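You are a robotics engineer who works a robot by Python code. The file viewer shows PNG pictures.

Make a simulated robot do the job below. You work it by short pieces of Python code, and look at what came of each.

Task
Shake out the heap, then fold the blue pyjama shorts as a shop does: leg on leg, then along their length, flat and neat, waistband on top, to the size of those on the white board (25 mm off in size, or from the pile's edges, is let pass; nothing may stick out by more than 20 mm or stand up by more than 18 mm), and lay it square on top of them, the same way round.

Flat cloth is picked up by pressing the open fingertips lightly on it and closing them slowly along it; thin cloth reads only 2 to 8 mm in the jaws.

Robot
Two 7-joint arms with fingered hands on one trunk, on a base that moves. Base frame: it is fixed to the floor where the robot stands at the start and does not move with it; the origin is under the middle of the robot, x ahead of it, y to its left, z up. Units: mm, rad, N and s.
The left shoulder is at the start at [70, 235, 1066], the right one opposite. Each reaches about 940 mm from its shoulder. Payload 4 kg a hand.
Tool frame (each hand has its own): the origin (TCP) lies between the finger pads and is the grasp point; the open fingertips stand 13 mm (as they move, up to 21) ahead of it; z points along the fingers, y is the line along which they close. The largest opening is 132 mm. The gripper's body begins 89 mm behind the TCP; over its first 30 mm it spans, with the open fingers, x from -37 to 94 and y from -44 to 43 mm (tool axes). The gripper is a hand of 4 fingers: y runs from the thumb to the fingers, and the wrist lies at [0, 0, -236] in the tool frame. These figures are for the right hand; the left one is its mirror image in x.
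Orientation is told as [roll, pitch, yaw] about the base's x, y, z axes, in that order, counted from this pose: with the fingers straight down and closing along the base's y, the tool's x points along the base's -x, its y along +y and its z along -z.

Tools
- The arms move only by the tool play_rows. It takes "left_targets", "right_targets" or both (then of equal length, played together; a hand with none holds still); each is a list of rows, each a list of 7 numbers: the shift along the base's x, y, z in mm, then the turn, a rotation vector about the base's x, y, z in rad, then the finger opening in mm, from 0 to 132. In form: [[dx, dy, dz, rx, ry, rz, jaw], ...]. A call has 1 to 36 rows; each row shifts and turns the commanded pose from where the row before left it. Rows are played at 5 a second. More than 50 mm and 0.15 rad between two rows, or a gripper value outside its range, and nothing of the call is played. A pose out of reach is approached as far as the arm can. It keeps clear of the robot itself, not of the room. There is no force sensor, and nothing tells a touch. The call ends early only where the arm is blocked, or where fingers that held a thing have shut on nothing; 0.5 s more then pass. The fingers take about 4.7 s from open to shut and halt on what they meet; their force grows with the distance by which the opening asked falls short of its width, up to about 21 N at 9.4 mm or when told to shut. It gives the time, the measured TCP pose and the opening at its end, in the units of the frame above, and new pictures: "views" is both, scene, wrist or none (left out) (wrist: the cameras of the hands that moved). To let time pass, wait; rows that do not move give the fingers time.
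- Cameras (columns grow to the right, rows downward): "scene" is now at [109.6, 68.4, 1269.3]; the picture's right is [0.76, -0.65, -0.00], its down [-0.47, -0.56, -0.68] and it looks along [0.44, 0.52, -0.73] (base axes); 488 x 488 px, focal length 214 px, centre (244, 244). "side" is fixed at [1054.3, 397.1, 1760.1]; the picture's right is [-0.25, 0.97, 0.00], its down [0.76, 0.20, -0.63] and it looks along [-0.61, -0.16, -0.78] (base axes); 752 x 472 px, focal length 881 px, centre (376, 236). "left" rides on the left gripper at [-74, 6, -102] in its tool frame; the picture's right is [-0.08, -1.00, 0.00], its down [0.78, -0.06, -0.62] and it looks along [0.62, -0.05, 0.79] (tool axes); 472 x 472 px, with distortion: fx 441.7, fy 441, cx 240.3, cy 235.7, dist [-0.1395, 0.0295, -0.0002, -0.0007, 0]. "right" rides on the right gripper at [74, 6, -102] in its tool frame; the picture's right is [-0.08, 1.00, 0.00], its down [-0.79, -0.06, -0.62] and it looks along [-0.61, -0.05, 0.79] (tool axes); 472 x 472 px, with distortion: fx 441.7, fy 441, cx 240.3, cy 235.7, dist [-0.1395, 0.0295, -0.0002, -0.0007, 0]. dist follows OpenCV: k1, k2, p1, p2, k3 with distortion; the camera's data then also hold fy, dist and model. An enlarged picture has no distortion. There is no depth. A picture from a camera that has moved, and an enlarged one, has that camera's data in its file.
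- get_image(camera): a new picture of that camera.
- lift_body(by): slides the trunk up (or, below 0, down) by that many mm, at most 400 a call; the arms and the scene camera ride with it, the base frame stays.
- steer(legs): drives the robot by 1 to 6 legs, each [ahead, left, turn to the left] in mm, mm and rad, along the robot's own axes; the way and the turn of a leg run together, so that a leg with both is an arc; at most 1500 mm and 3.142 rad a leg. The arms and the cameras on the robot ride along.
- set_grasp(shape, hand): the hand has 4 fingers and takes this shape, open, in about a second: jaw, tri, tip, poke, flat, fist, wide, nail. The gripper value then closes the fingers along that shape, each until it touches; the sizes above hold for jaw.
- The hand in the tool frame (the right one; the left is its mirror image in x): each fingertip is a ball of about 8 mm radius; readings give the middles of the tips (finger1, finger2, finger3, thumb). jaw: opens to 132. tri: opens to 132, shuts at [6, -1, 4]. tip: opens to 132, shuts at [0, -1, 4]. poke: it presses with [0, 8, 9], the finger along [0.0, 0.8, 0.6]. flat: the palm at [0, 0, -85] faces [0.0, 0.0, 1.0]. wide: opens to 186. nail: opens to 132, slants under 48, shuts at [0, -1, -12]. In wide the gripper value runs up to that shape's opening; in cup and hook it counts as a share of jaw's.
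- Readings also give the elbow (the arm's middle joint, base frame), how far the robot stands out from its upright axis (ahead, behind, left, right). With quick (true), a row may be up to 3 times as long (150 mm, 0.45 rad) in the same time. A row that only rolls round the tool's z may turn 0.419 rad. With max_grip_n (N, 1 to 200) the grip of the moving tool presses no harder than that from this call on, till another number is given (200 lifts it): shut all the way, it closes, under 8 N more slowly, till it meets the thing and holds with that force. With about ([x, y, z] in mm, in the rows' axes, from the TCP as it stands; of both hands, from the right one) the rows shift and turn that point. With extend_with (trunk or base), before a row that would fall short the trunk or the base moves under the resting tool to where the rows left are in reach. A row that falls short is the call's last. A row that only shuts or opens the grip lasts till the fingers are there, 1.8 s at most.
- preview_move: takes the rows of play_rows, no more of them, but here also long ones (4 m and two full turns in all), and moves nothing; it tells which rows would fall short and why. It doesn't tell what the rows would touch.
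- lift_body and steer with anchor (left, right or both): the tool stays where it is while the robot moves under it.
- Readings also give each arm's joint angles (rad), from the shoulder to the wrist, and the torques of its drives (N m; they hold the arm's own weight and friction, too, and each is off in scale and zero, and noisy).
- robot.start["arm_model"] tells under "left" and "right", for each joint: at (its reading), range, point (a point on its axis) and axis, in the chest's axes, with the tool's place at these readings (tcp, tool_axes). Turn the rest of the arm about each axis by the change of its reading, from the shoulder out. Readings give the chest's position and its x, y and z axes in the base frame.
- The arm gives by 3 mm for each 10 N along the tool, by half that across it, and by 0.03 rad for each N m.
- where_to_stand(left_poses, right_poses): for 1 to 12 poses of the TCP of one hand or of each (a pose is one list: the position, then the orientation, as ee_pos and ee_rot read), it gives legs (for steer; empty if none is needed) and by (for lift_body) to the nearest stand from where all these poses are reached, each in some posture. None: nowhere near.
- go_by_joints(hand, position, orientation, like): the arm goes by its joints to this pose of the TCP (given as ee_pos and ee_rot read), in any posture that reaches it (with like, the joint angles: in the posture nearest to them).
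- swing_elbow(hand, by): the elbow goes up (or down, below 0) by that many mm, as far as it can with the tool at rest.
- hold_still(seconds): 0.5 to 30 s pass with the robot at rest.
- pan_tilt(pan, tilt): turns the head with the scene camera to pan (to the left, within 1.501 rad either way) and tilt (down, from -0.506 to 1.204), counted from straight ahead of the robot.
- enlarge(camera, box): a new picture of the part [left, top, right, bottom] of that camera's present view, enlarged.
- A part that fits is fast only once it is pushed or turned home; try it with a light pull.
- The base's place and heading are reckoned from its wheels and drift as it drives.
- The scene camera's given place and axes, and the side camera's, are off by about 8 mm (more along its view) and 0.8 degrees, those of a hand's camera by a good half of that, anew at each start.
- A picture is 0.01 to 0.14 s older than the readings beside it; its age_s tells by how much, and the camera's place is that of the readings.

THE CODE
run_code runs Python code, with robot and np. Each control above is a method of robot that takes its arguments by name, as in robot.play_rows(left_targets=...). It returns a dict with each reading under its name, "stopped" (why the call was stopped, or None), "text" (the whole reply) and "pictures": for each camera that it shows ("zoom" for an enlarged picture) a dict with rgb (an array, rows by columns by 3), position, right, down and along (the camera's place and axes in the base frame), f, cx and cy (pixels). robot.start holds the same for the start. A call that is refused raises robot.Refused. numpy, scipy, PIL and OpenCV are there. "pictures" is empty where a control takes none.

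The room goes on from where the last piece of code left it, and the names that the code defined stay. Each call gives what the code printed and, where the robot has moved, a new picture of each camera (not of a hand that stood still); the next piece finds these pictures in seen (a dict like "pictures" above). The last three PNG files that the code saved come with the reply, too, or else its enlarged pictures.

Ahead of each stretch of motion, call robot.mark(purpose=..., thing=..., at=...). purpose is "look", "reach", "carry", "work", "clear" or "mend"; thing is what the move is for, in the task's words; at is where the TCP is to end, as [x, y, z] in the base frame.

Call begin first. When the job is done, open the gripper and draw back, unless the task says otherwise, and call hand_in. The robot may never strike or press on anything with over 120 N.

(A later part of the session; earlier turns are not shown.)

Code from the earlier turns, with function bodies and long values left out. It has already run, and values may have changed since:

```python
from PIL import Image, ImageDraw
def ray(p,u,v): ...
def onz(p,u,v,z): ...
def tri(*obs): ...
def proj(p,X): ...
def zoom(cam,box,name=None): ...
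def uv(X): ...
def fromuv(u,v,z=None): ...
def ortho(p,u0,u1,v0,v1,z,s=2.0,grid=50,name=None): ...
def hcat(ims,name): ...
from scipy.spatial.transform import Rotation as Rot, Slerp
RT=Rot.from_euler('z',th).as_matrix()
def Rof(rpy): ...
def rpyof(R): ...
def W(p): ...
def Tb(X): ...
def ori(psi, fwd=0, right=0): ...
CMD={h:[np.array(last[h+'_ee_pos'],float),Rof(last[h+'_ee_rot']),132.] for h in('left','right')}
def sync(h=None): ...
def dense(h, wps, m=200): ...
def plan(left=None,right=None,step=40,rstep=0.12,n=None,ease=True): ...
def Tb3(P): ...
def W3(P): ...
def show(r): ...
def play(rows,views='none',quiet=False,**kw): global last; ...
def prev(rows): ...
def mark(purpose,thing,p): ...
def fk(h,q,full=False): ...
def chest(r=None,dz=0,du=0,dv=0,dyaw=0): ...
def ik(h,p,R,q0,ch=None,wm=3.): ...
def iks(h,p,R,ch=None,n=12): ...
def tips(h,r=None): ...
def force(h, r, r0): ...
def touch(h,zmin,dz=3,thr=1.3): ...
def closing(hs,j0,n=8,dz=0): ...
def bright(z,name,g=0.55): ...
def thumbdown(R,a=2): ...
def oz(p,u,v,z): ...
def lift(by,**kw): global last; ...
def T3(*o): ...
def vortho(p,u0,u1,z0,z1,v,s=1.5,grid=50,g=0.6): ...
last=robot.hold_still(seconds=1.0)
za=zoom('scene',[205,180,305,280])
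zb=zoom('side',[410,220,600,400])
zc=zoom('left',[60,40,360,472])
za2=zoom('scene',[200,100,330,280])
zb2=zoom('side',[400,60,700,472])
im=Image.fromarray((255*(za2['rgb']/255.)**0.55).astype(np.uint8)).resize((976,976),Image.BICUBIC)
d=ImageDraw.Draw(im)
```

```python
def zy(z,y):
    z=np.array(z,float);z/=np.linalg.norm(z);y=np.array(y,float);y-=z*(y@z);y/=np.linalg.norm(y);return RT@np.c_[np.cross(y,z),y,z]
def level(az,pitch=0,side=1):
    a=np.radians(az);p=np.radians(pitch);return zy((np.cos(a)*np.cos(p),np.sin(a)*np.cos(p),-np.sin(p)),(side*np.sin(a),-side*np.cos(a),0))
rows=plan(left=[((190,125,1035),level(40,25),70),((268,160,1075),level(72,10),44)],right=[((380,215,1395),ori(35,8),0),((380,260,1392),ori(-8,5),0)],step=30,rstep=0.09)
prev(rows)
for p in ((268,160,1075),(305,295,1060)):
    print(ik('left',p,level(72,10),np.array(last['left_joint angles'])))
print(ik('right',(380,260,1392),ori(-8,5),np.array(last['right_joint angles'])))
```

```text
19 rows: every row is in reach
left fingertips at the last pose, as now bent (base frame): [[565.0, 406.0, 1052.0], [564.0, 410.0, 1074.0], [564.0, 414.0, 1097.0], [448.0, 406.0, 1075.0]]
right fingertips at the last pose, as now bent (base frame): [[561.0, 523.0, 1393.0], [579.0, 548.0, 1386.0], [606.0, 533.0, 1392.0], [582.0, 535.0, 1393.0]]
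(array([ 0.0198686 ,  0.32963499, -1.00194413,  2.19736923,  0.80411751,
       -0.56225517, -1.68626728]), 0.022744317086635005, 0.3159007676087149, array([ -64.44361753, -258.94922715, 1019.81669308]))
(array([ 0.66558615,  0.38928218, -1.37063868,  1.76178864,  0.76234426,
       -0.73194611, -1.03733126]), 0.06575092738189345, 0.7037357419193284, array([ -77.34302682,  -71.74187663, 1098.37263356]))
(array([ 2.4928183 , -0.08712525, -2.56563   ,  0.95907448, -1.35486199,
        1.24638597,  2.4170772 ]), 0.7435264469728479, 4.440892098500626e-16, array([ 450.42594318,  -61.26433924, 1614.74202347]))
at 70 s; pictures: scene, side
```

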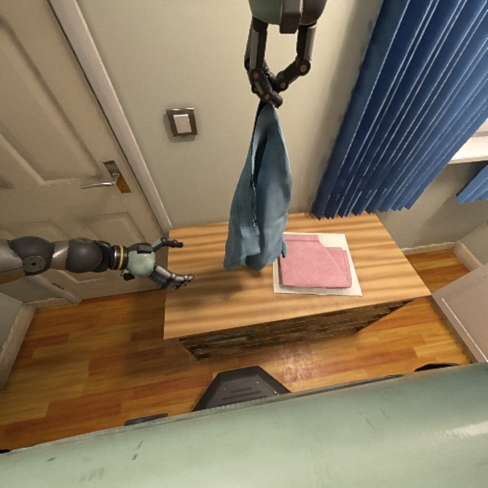

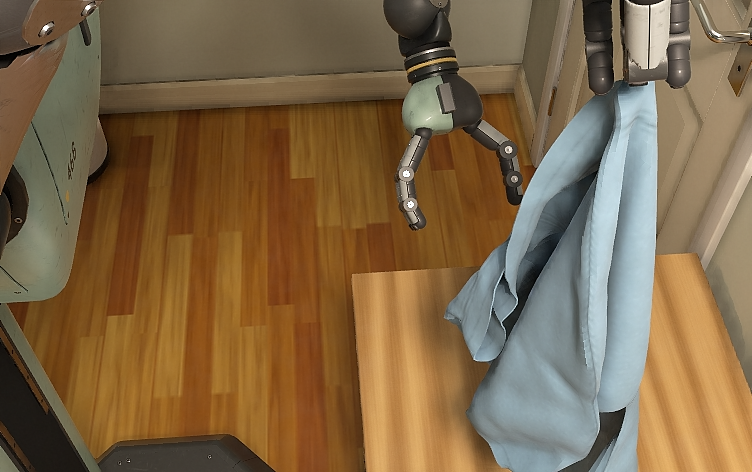

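```python
mark('mend','blue shorts: take the left waistband corner anew',(305,295,1062))
play(rows)
last=robot.hold_still(seconds=1.0)
za=zoom('scene',[190,130,300,260]);bright(za,'z1.png',0.55)
zb=zoom('side',[480,200,720,472]);bright(zb,'z2.png',0.9)
zc=robot.get_image(camera='left')['pictures']['left'];bright(zc,'z3.png',0.55)
```

```text
t 74.8 stopped None ["left joints allow a turn about the tool's z of: [1.396, -4.712]", "right joints allow a turn about the tool's z of: [0.698, -5.411]"]
left [ 267.6  159.4 1075.4] err [-0.4 -0.6  0.4] rerr 0.003 w 45.1 q [ 0.68  0.48 -1.75  2.16  1.43 -0.75 -1.49] elb [-106.  -85. 1101.]
   tips [[-22.9, 30.8, 5.5], [-0.4, 30.7, 4.8], [22.6, 30.2, 5.4], [0.2, -31.8, 3.1]] tq [11.95, -1.08, 6.21, 6.75, 0.22, 1.02, -0.06]
right [ 381.5  258.8 1393.1] err [ 1.5 -1.2  1.1] rerr 0.004 w 0.0 q [ 2.5  -0.07 -2.54  0.98 -1.38  1.23  2.41] elb [ 455.  -66. 1619.]
   tips [[22.2, -6.4, 0.0], [0.7, 13.2, 7.6], [-23.1, -6.9, -0.5], [-0.3, 1.6, -0.2]] tq [21.39, 3.23, 1.54, -6.74, 0.18, 0.03, -0.06]
chest [ 255.9 -354.2 1355.9] hd 89.1
at 76 s; pictures: scene, right, left, side, z1.png, z2.png, z3.png
```

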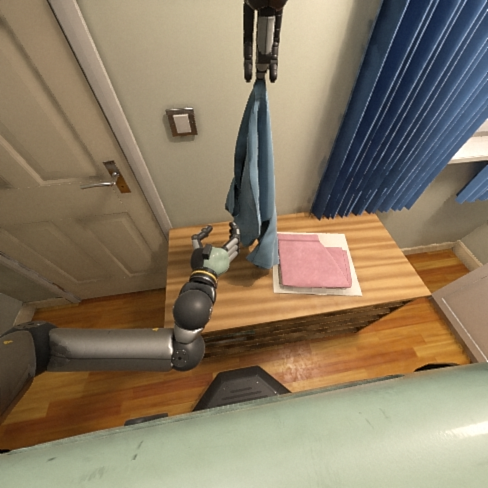

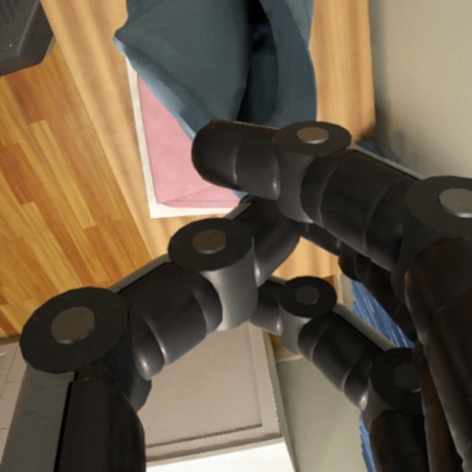

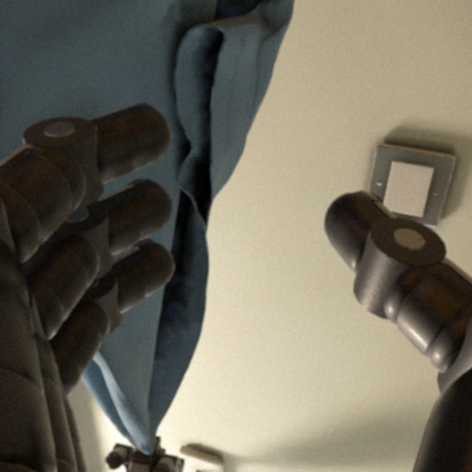

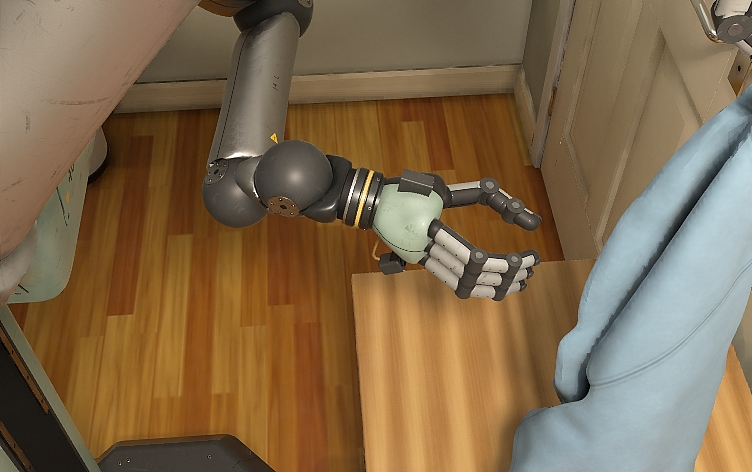

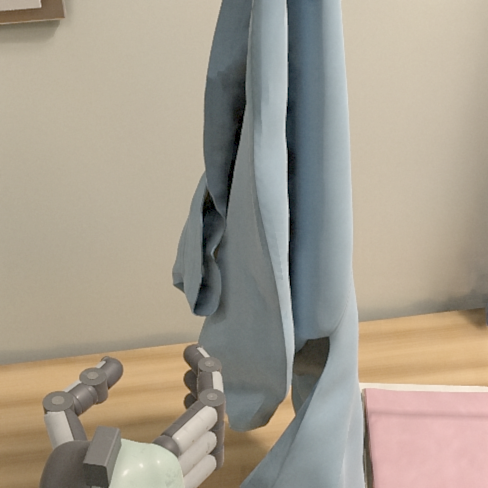

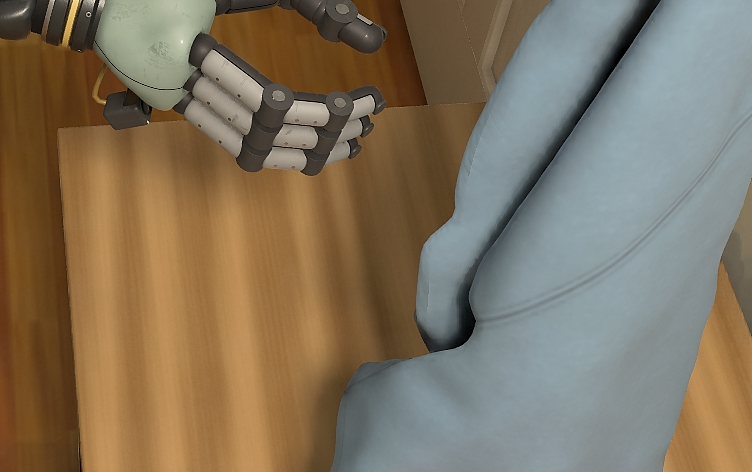

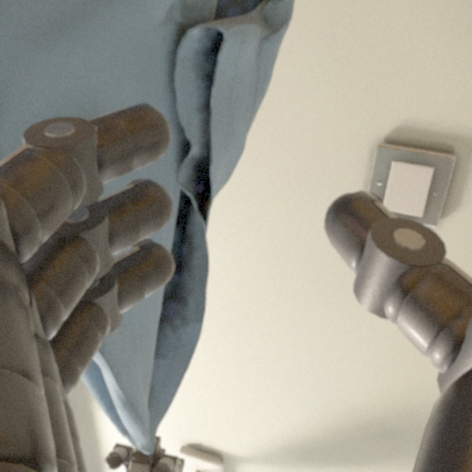

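```python
za=zoom('scene',[215,160,285,230]);zc=zoom('left',[120,0,340,220])
hcat([Image.fromarray((255*(x['rgb']/255.)**0.55).astype(np.uint8)).resize((x['rgb'].shape[1]*3//2,x['rgb'].shape[0]*3//2),Image.BICUBIC) for x in (za,zc)],'o1.png')
print(proj(za,tips('left'))*1.5)
```

```text
[[177.32128507 814.92844711]
 [175.31642852 756.08633797]
 [172.61063786 689.24975087]
 [-50.82880621 731.76216566]]
at 79 s; pictures: o1.png
```

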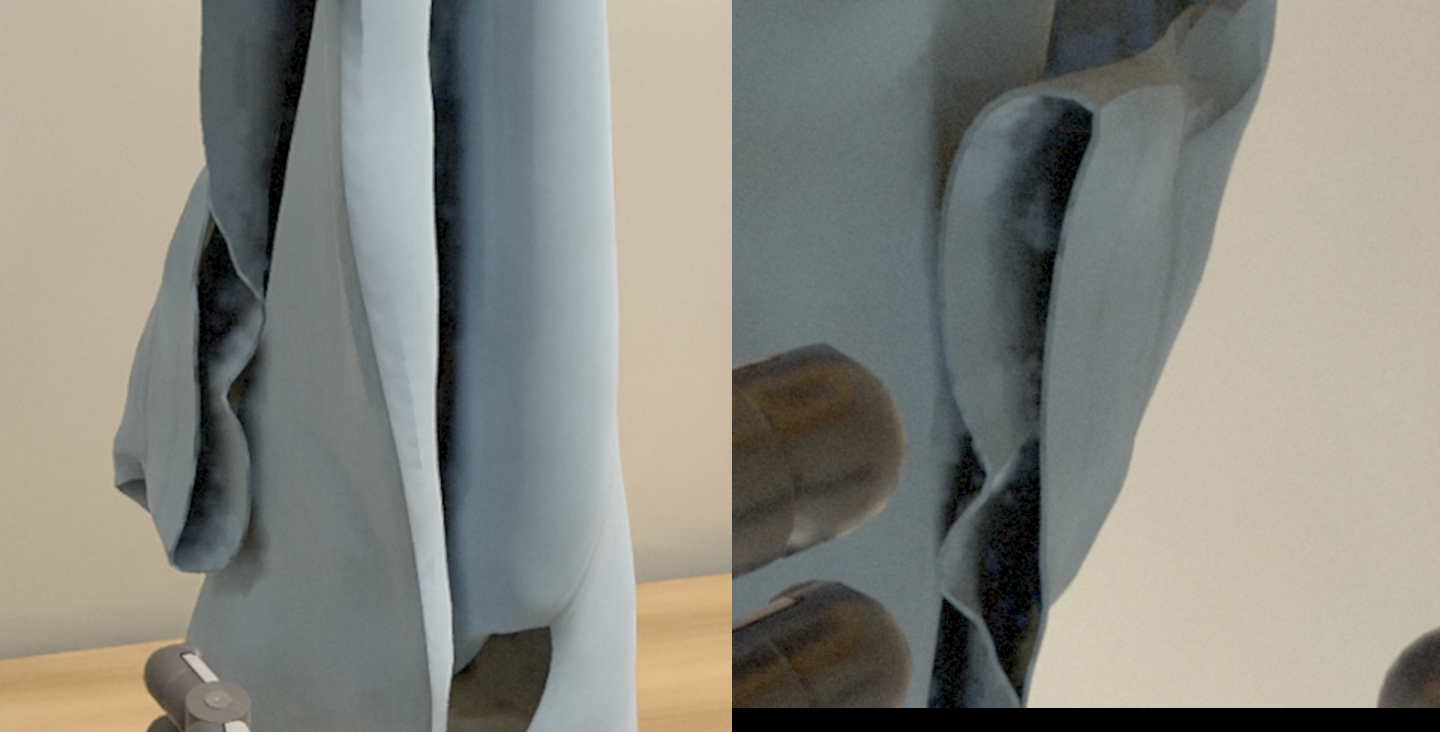

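```python
def pp(a,b): return (za,a[0]/1.5,a[1]/1.5),(zc,(b[0]-732)/1.5,b[1]/1.5)
for n,a,b in [('corner',(170,564),(1097,110)),('kink2',(225,397),(990,475)),('kink',(262,300),(943,593)),('back bulge',(248,490),(942,260)),('front mid',(192,470),(1056,270)),('seam end',(150,512),(1185,88)),('hip',(114,485),(1270,50)),('cross',(212,212),(1020,720))]:
    print(n,T3(*pp(a,b)))
print(Tb(zc['position']))
```

```text
corner (array([ 309.,  268., 1030.]), [0.5, 0.5])
kink2 (array([ 329.,  274., 1092.]), [1.6, 1.6])
kink (array([ 341.,  282., 1120.]), [1.8, 1.8])
back bulge (array([ 336.,  271., 1055.]), [0.1, 0.1])
front mid (array([ 319.,  281., 1056.]), [0.4, 0.4])
seam end (array([ 305.,  296., 1026.]), [2.0, 2.0])
hip (array([ 295.,  317., 1019.]), [1.9, 1.9])
cross (array([ 327.,  289., 1148.]), [3.0, 3.0])
[ 237.99318922   50.14919626 1020.        ]
at 79 s; pictures: none, as the robot has not moved
```

```python
rows=plan(left=[((311,243,1055),level(77,4),42)],step=25)
play(rows,views='wrist')
zc=last['pictures']['left'];za=zoom('scene',[205,170,285,250])
hcat([Image.fromarray((255*(x['rgb']/255.)**0.55).astype(np.uint8)).resize((x['rgb'].shape[1]*3//2,x['rgb'].shape[0]*3//2),Image.BICUBIC) for x in (za,zc)],'o1.png')
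```

```text
t 82.9 stopped None ["left joints allow a turn about the tool's z of: [1.92, -4.712]"]
left [ 310.7  242.2 1055.4] err [-0.3 -0.8  0.4] rerr 0.006 w 43.0 q [ 0.6   0.3  -1.54  1.77  1.2  -0.64 -1.31] elb [ -46.  -89. 1076.]
   tips [[-22.8, 28.9, 5.5], [0.5, 30.0, 5.0], [22.9, 28.9, 4.7], [0.1, -31.6, 3.0]] tq [13.49, -2.89, 6.8, 6.91, 0.52, 0.97, -0.05]
right [ 382.2  258.9 1393. ] err [ 2.2 -1.1  1. ] rerr 0.003 w 0.0 q [ 2.51 -0.07 -2.54  0.98 -1.37  1.23  2.41] elb [ 455.  -66. 1619.]
   tips [[22.2, -6.4, 0.0], [0.7, 13.2, 7.6], [-23.1, -6.9, -0.5], [-0.3, 1.6, -0.2]] tq [20.94, 3.18, 1.69, -6.55, 0.04, -0.02, 0.0]
chest [ 256.7 -353.8 1355.7] hd 89.1
at 83 s; pictures: scene, left, side, o1.png
```

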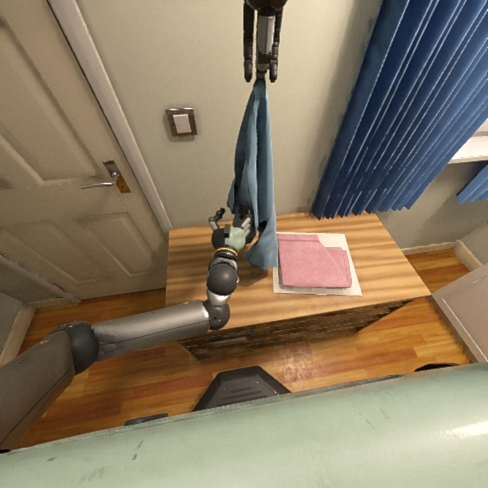

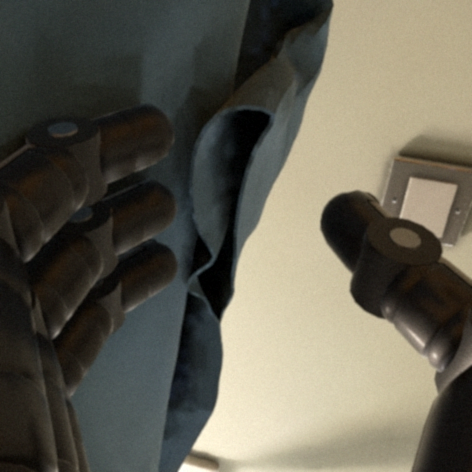

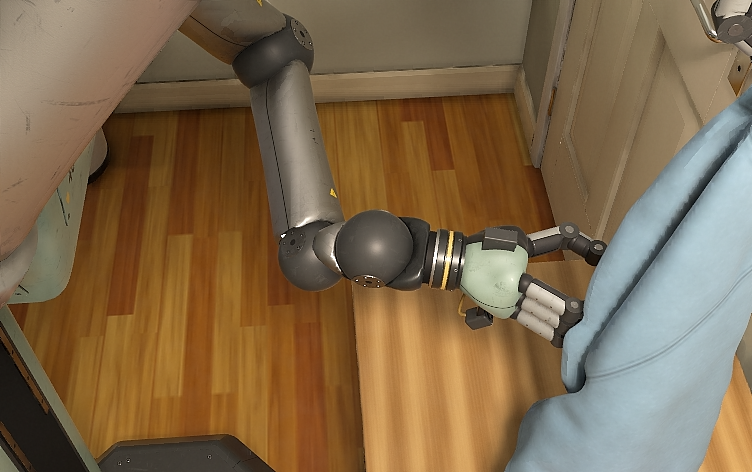

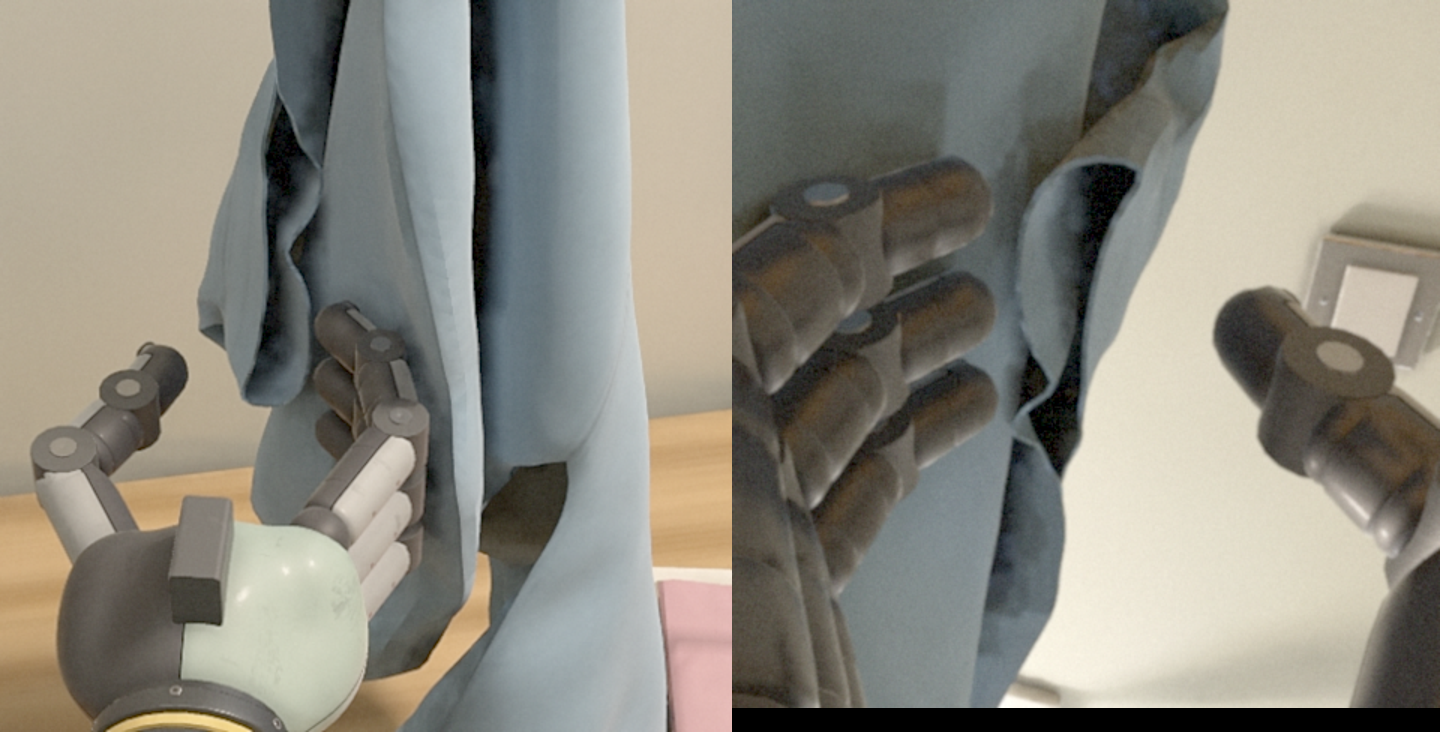

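```python
def tool(h,X): return ((np.array(X)-last[h+'_ee_pos'])@Rof(last[h+'_ee_rot'])).round()
for n,a,b in [('corner',(246,398),(1138,170)),('kink2',(290,248),(1050,390)),('kink',(322,175),(1016,420)),('back bulge',(309,330),(1020,260)),('front mid',(269,310),(1098,270)),('seam end',(228,352),(1170,110))]:
    X,e=tri(*pp(a,b));print(n,Tb(X).round(),e,tool('left',X))
```

```text
corner [ 311.  268. 1031.] [1.8, 1.8] [-22.  -6.  27.]
kink2 [ 329.  273. 1096.] [2.4, 2.4] [43. 10. 31.]
kink [ 341.  283. 1117.] [2.6, 2.6] [65. 20. 42.]
back bulge [ 335.  271. 1058.] [1.0, 1.0] [ 5. 17. 34.]
front mid [ 320.  280. 1062.] [3.1, 3.1] [ 9.  1. 39.]
seam end [ 308.  298. 1025.] [1.3, 1.3] [-26. -15.  56.]
at 83 s; pictures: none, as the robot has not moved
```

```python
def toolmove(h,d,j=None,n=3):
    v=CMD[h][1]@np.array(d,float);j=CMD[h][2] if j is None else j
    return {h:np.array([[*(v/n),0,0,0,CMD[h][2]+(j-CMD[h][2])*(i+1)/n] for i in range(n)])}
play(toolmove('left',(-3,2,52),n=4),views='wrist')
zc=last['pictures']['left'];za=zoom('scene',[205,160,285,240])
hcat([Image.fromarray((255*(x['rgb']/255.)**0.55).astype(np.uint8)).resize((x['rgb'].shape[1]*3//2,x['rgb'].shape[0]*3//2),Image.BICUBIC) for x in (za,zc)],'o1.png')
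```

```text
t 86.2 stopped None ["left joints allow a turn about the tool's z of: [2.793, -3.491]"]
left [ 324.8  292.6 1048. ] err [ 0.2 -0.3 -0.4] rerr 0.004 w 43.0 q [ 0.66  0.25 -1.49  1.6   1.05 -0.64 -1.14] elb [ -29.  -70. 1087.]
   tips [[-22.8, 28.9, 5.5], [0.5, 30.0, 5.0], [22.9, 28.9, 4.7], [0.1, -31.6, 3.0]] tq [15.34, -3.54, 7.36, 6.97, 0.87, 0.79, -0.09]
right [ 382.6  259.6 1392.5] err [ 2.6 -0.4  0.5] rerr 0.003 w 0.0 q [ 2.51 -0.07 -2.54  0.98 -1.38  1.22  2.41] elb [ 456.  -66. 1619.]
   tips [[22.2, -6.4, 0.0], [0.7, 13.2, 7.6], [-23.1, -6.9, -0.5], [-0.3, 1.6, -0.2]] tq [21.11, 3.76, 1.91, -6.47, 0.01, 0.05, 0.01]
chest [ 256.8 -353.  1356.6] hd 89.1
at 86 s; pictures: scene, left, side, o1.png
```

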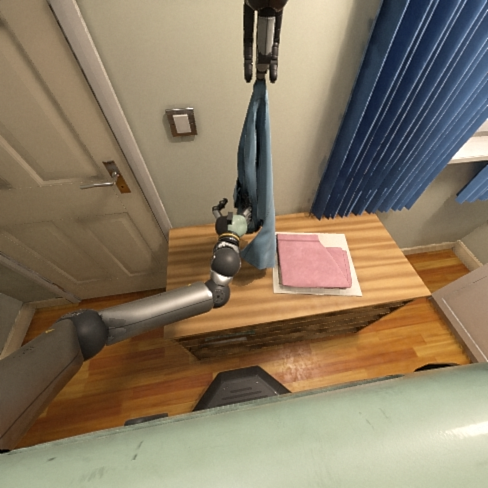

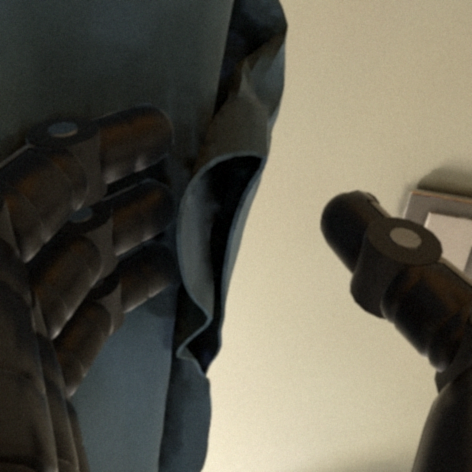

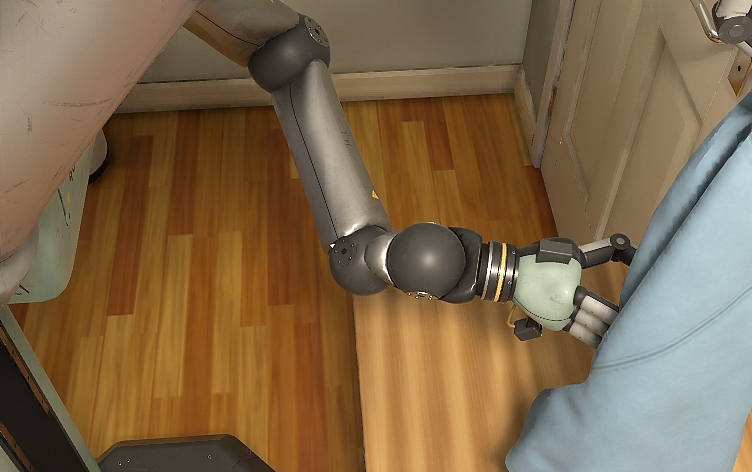

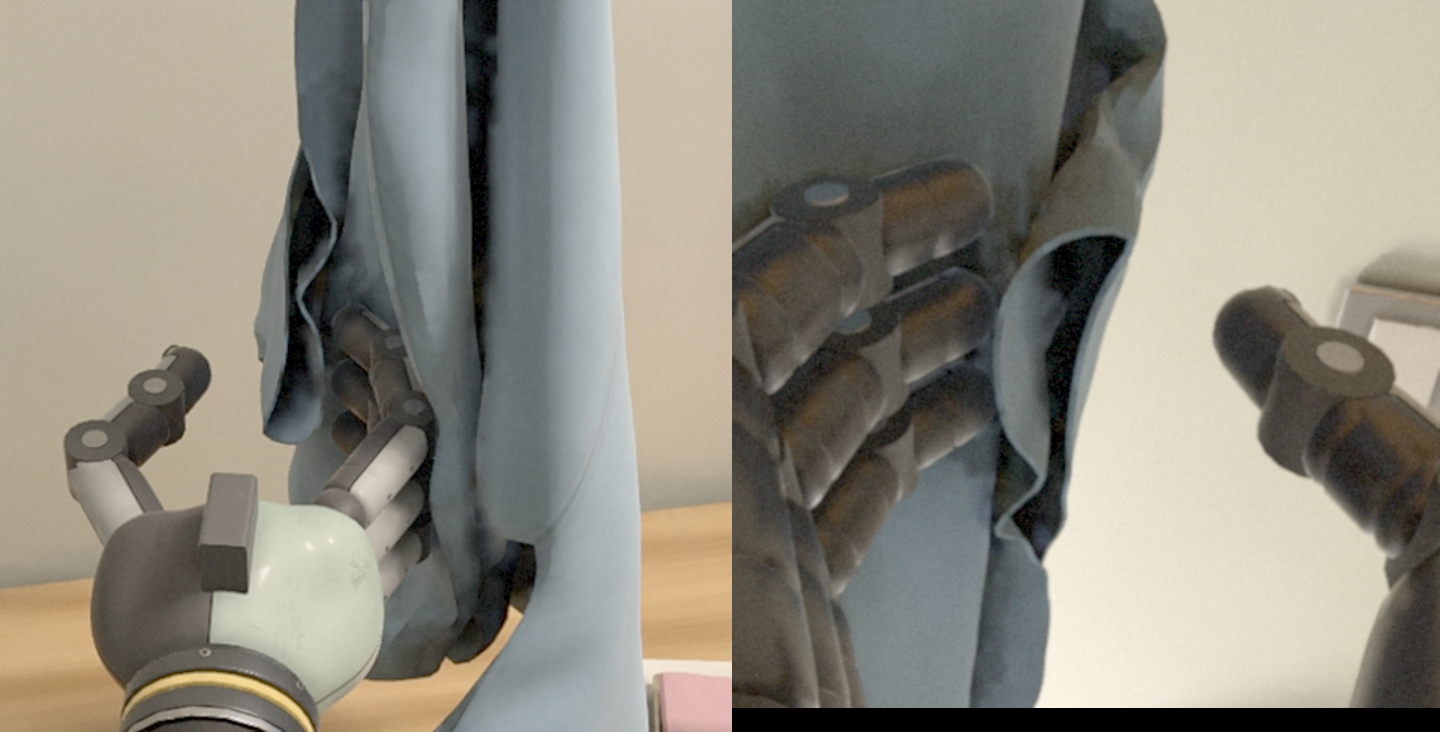

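```python
for n,a,b in [('corner',(263,432),(1132,240)),('kink2',(298,297),(1046,470)),('kink',(334,222),(998,527)),('back bulge',(321,380),(997,370)),('front mid',(285,350),(1088,350))]:
    X,e=tri(*pp(a,b));print(n,Tb(X).round(),e,tool('left',X))
```

```text
corner [ 321.  297. 1030.] [1.6, 1.6] [-17.  -5.   5.]
kink2 [ 336.  298. 1092.] [2.0, 2.0] [45.  9.  5.]
kink [ 349.  301. 1120.] [2.0, 2.0] [73. 21.  8.]
back bulge [ 343.  290. 1060.] [0.6, 0.6] [12. 19.  1.]
front mid [ 330.  306. 1062.] [2.9, 2.9] [15.  2. 13.]
at 86 s; pictures: none, as the robot has not moved
```

```python
p=Tb(CMD['left'][0]+CMD['left'][1]@np.array([1,-3,28.]))
play(plan(left=[(p,level(67,4),32)],n=5,ease=False),views='wrist')
zc=last['pictures']['left'];za=zoom('scene',[205,160,285,240])
def both(): hcat([Image.fromarray((255*(x['rgb']/255.)**0.55).astype(np.uint8)).resize((x['rgb'].shape[1]*3//2,x['rgb'].shape[0]*3//2),Image.BICUBIC) for x in (za,zc)],'o1.png')
both()
```

```text
t 89.9 stopped None ["left joints allow a turn about the tool's z of: [2.967, -3.665]"]
left [ 327.5  319.9 1047.2] err [-0.5 -0.9 -0.2] rerr 0.002 w 32.6 q [ 0.73  0.36 -1.45  1.6   0.73 -0.53 -0.89] elb [ -67.  -57. 1108.]
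   tips [[-23.3, 24.5, 3.5], [-0.4, 22.2, 5.3], [22.6, 23.3, 4.4], [-0.4, -22.8, 1.9]] tq [17.14, -2.67, 8.31, 6.22, 1.28, 0.77, -0.07]
right [ 381.8  258.9 1393.2] err [ 1.8 -1.1  1.2] rerr 0.003 w 0.0 q [ 2.51 -0.07 -2.54  0.98 -1.38  1.22  2.41] elb [ 456.  -66. 1619.]
   tips [[22.2, -6.4, 0.0], [-0.6, 12.7, 8.1], [-23.1, -6.9, -0.5], [-0.3, 1.6, -0.2]] tq [21.31, 3.89, 1.85, -6.7, 0.03, 0.02, -0.01]
chest [ 256.3 -353.2 1356.5] hd 89.1
at 90 s; pictures: scene, left, side, o1.png
```

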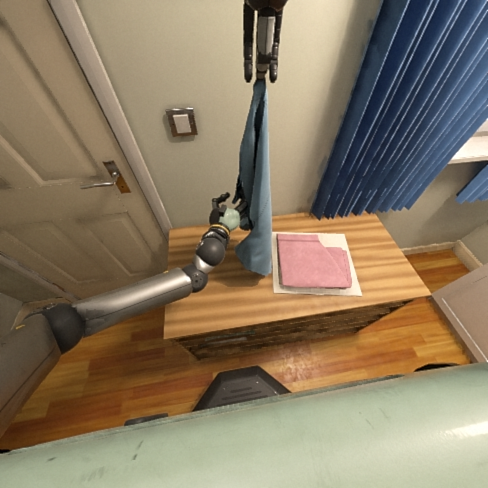

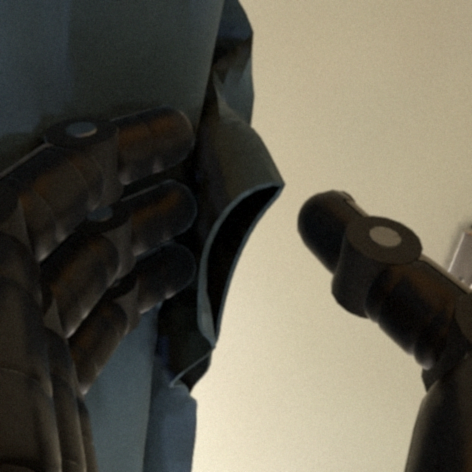

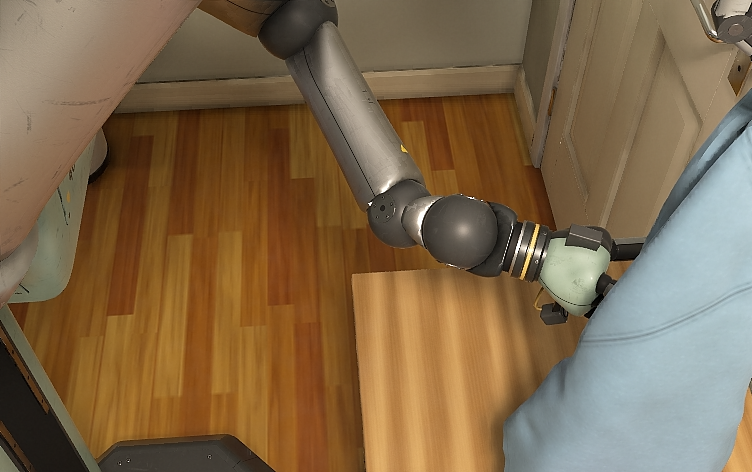

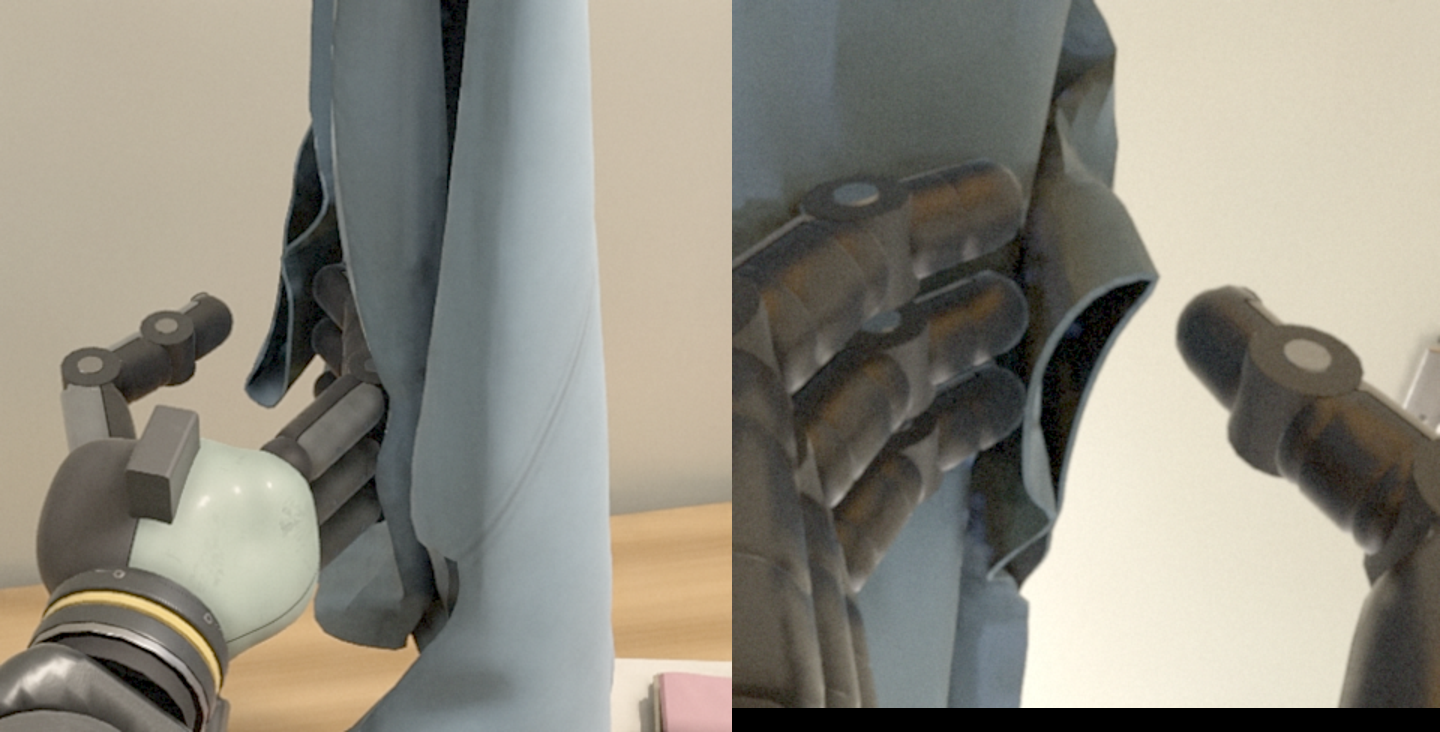

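```python
for n,a,b in [('corner',(246,388),(1158,275)),('kink2',(284,262),(1054,515)),('kink',(328,200),(988,578))]:
    X,e=tri(*pp(a,b));print(n,Tb(X).round(),e,tool('left',X))
```

```text
corner [ 318.  320. 1032.] [1.5, 1.5] [-15.  -9.  -3.]
kink2 [ 333.  315. 1095.] [2.1, 2.1] [47.  7. -6.]
kink [ 348.  310. 1123.] [2.1, 2.1] [75. 23. -6.]
at 90 s; pictures: none, as the robot has not moved
```

```python
play(toolmove('left',(0,-1,16),j=22,n=3),views='wrist')
zc=last['pictures']['left'];za=zoom('scene',[205,160,285,240]);both()
```

```text
t 93.1 stopped None ["left joints allow a turn about the tool's z of: [3.142, -3.316]"]
left [ 332.8  336.  1046.3] err [-0.5  0.  -0. ] rerr 0.004 w 23.5 q [ 0.74  0.33 -1.44  1.54  0.69 -0.52 -0.86] elb [ -58.  -52. 1110.]
   tips [[-23.0, 18.9, 5.1], [0.1, 19.1, 4.9], [22.8, 19.5, 5.2], [0.5, -18.5, 3.2]] tq [17.72, -2.09, 8.14, 6.49, 1.33, 0.67, -0.1]
right [ 382.   258.8 1393.1] err [ 2.  -1.2  1.1] rerr 0.003 w 0.0 q [ 2.51 -0.07 -2.54  0.98 -1.38  1.22  2.41] elb [ 456.  -66. 1619.]
   tips [[22.2, -6.4, 0.0], [-0.6, 12.7, 8.1], [-23.1, -6.9, -0.5], [-0.3, 1.6, -0.2]] tq [21.11, 3.75, 1.85, -6.8, 0.05, -0.03, 0.02]
chest [ 256.5 -353.1 1356.5] hd 89.1
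at 93 s; pictures: scene, left, side, o1.png
```

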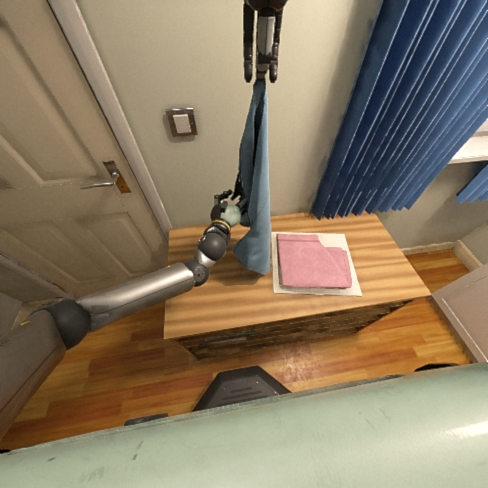

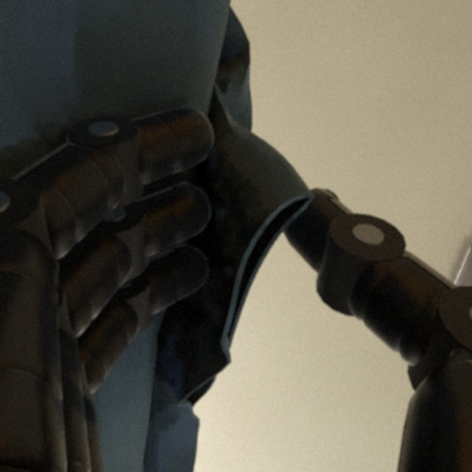

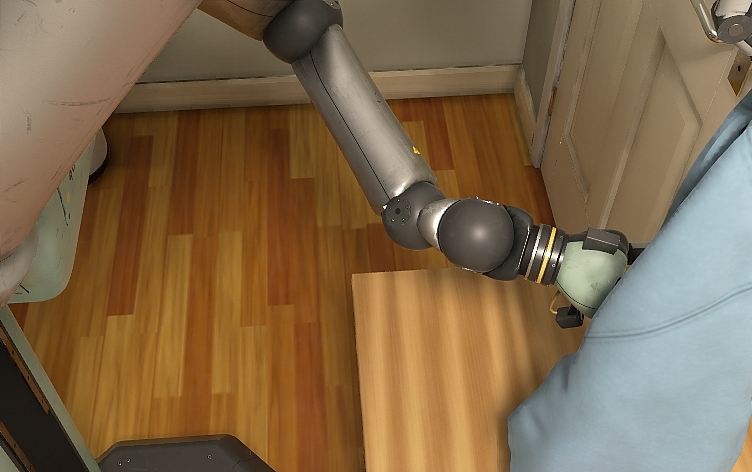

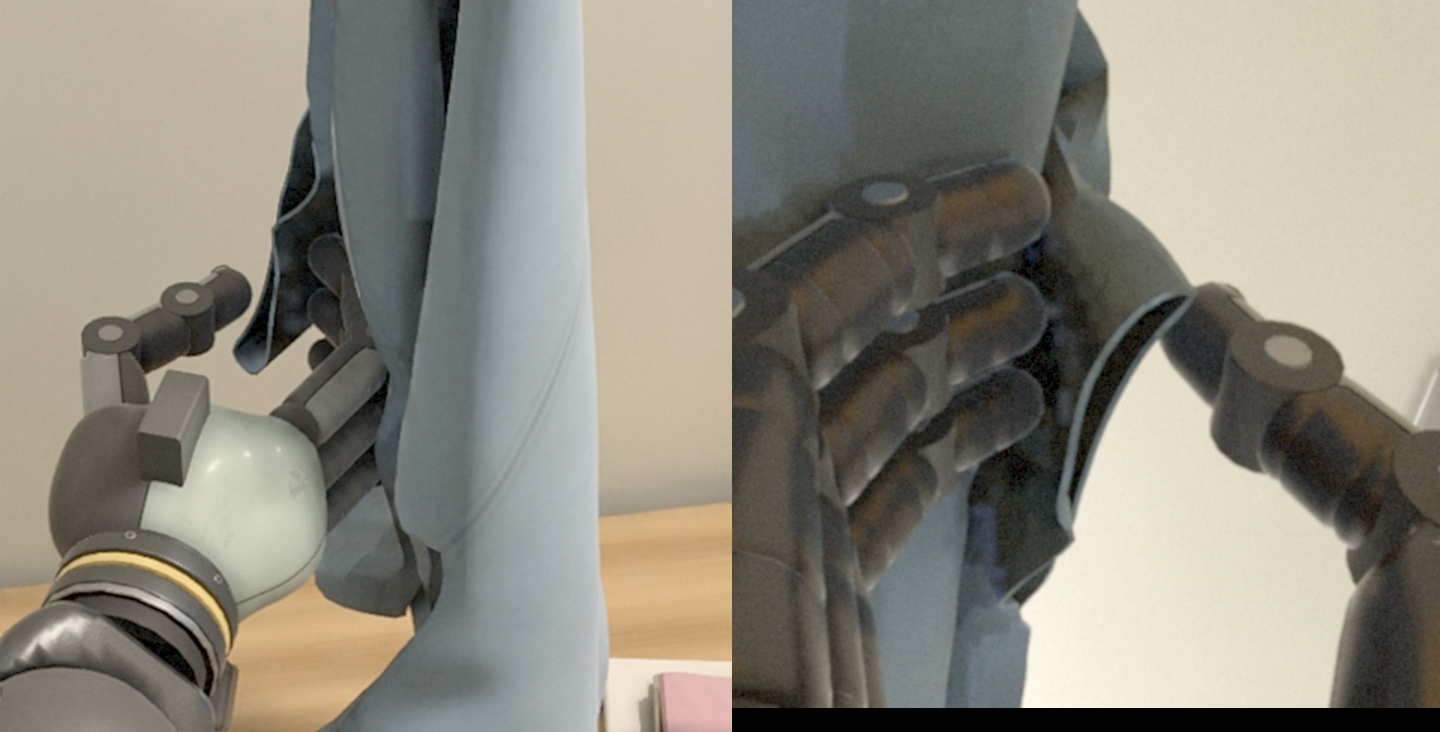

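```python
play({'left':np.array([[0,0,0,0,0,0,j] for j in (16,10,4,0,0)])},views='wrist')
zc=last['pictures']['left'];za=zoom('scene',[205,160,285,240]);both()
Ra=CMD['left'][1];Rb=ori(180,15);sl=Slerp([0,1],Rot.from_matrix([Ra,Rb]))
rows=plan(left=[((250,295,1085),sl(0.3).as_matrix(),0),((140,240,1165),sl(0.68).as_matrix(),0),((78,200,1270),Rb,0)],right=[((385,245,1365),ori(55,8),0),((392,220,1315),ori(125,12),0),((398,200,1270),ori(180,15),0)],step=35,rstep=0.135)
prev(rows)
```

```text
t 97.2 stopped None ["left joints allow a turn about the tool's z of: [3.142, -3.316]"]
left [ 332.7  335.8 1046.3] err [-0.5 -0.2 -0. ] rerr 0.004 w 5.0 q [ 0.74  0.33 -1.44  1.54  0.69 -0.52 -0.86] elb [ -59.  -52. 1110.]
   tips [[-22.8, 1.8, 0.8], [0.0, 13.6, 5.5], [22.6, 4.2, 1.7], [-0.3, -3.2, -0.6]] tq [17.59, -2.06, 8.15, 6.28, 1.3, 0.55, -0.12]
right [ 382.   258.8 1393. ] err [ 2.  -1.2  1. ] rerr 0.003 w 0.0 q [ 2.51 -0.07 -2.54  0.98 -1.38  1.22  2.41] elb [ 456.  -66. 1619.]
   tips [[22.2, -6.4, 0.0], [-0.6, 12.7, 8.1], [-23.1, -6.9, -0.5], [-0.3, 1.6, -0.2]] tq [20.97, 4.25, 1.58, -7.0, 0.03, -0.1, 0.0]
chest [ 256.5 -353.2 1356.5] hd 89.1
26 rows: every row is in reach
left fingertips at the last pose, as now bent (base frame): [[293.0, 373.0, 1269.0], [318.0, 369.0, 1261.0], [337.0, 385.0, 1267.0], [314.0, 382.0, 1272.0]]
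right fingertips at the last pose, as now bent (base frame): [[639.0, 497.0, 1273.0], [622.0, 473.0, 1260.0], [595.0, 482.0, 1273.0], [620.0, 481.0, 1271.0]]
at 98 s; pictures: scene, left, side, o1.png
```

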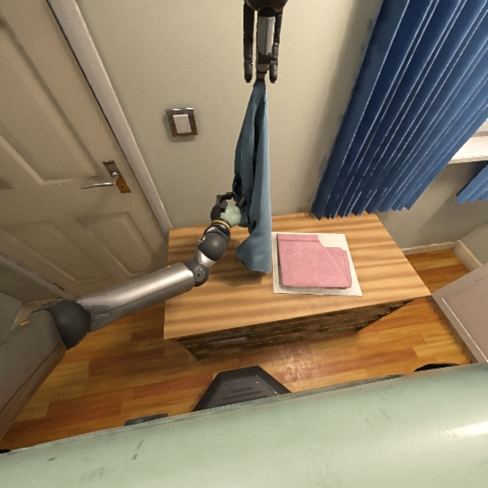

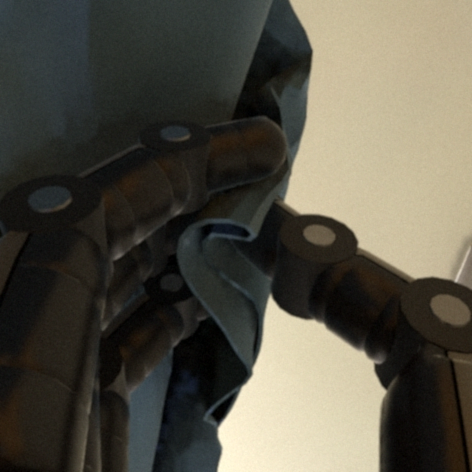

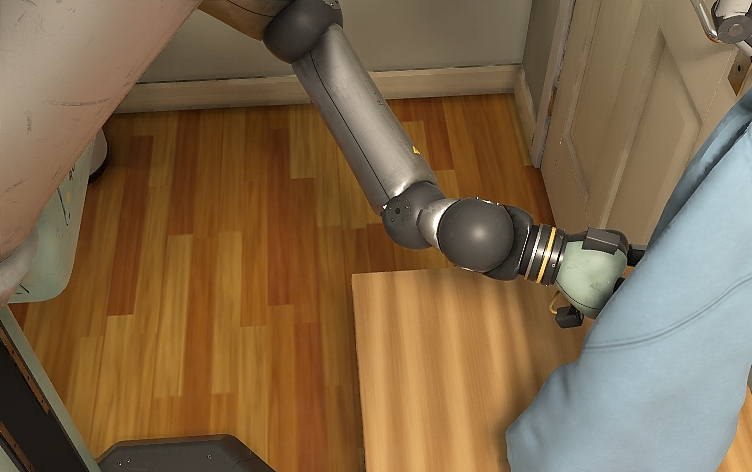

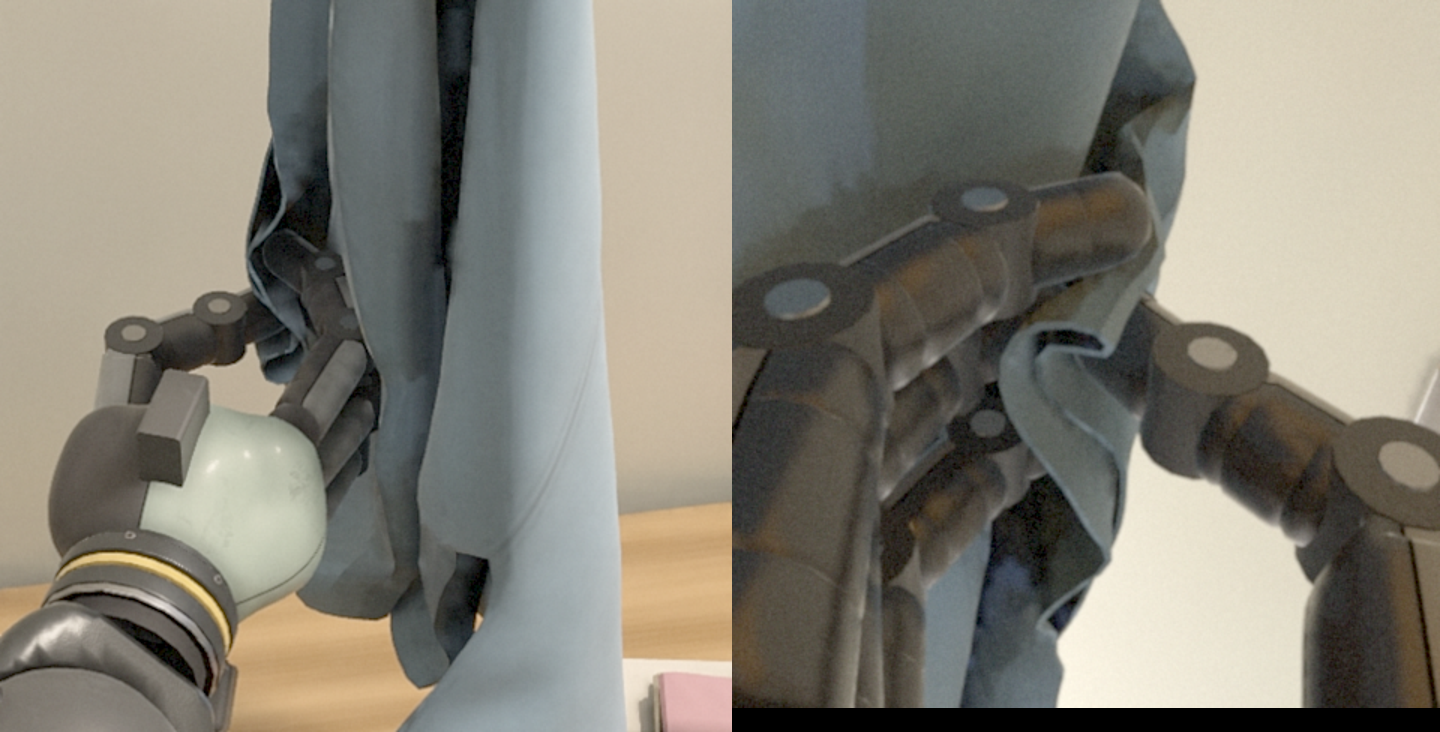

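```python
mark('work','shake out the blue shorts: spread the waistband',(78,200,1270))
play(rows,views='both')
za=zoom('scene',[90,110,320,300]);bright(za,'z1.png',0.6)
vortho(za,-60,520,740,1330,203).save('o1.png')
```

```text
t 103.5 stopped None ["left joints allow a turn about the tool's z of: [2.618, -3.316]", "right joints allow a turn about the tool's z of: [3.316, -2.793]"]
left [  77.4  198.8 1270.7] err [-0.6 -1.2  0.7] rerr 0.002 w 0.0 q [ 2.29  0.63 -1.87  1.84 -1.46  0.34 -0.39] elb [-155.  -52. 1546.]
   tips [[-23.3, -1.4, 1.3], [0.1, 15.2, 7.1], [23.7, -3.2, 0.9], [0.2, 0.1, -1.5]] tq [17.45, -2.68, 8.29, -3.77, -0.33, -0.64, -0.14]
right [ 400.4  197.  1271.4] err [ 2.4 -3.   1.4] rerr 0.004 w 0.0 q [ 2.51  0.42 -2.19  1.84 -1.1   0.51 -0.23] elb [ 614.  -88. 1611.]
   tips [[22.2, -6.4, 0.0], [0.3, 14.4, 8.6], [-23.1, -6.9, -0.5], [-0.3, 1.6, -0.2]] tq [16.08, -0.87, 5.75, -4.96, -0.5, -0.32, -0.02]
chest [ 256.5 -354.4 1356.8] hd 89.1
at 104 s; pictures: scene, right, left, side, z1.png, o1.png
```

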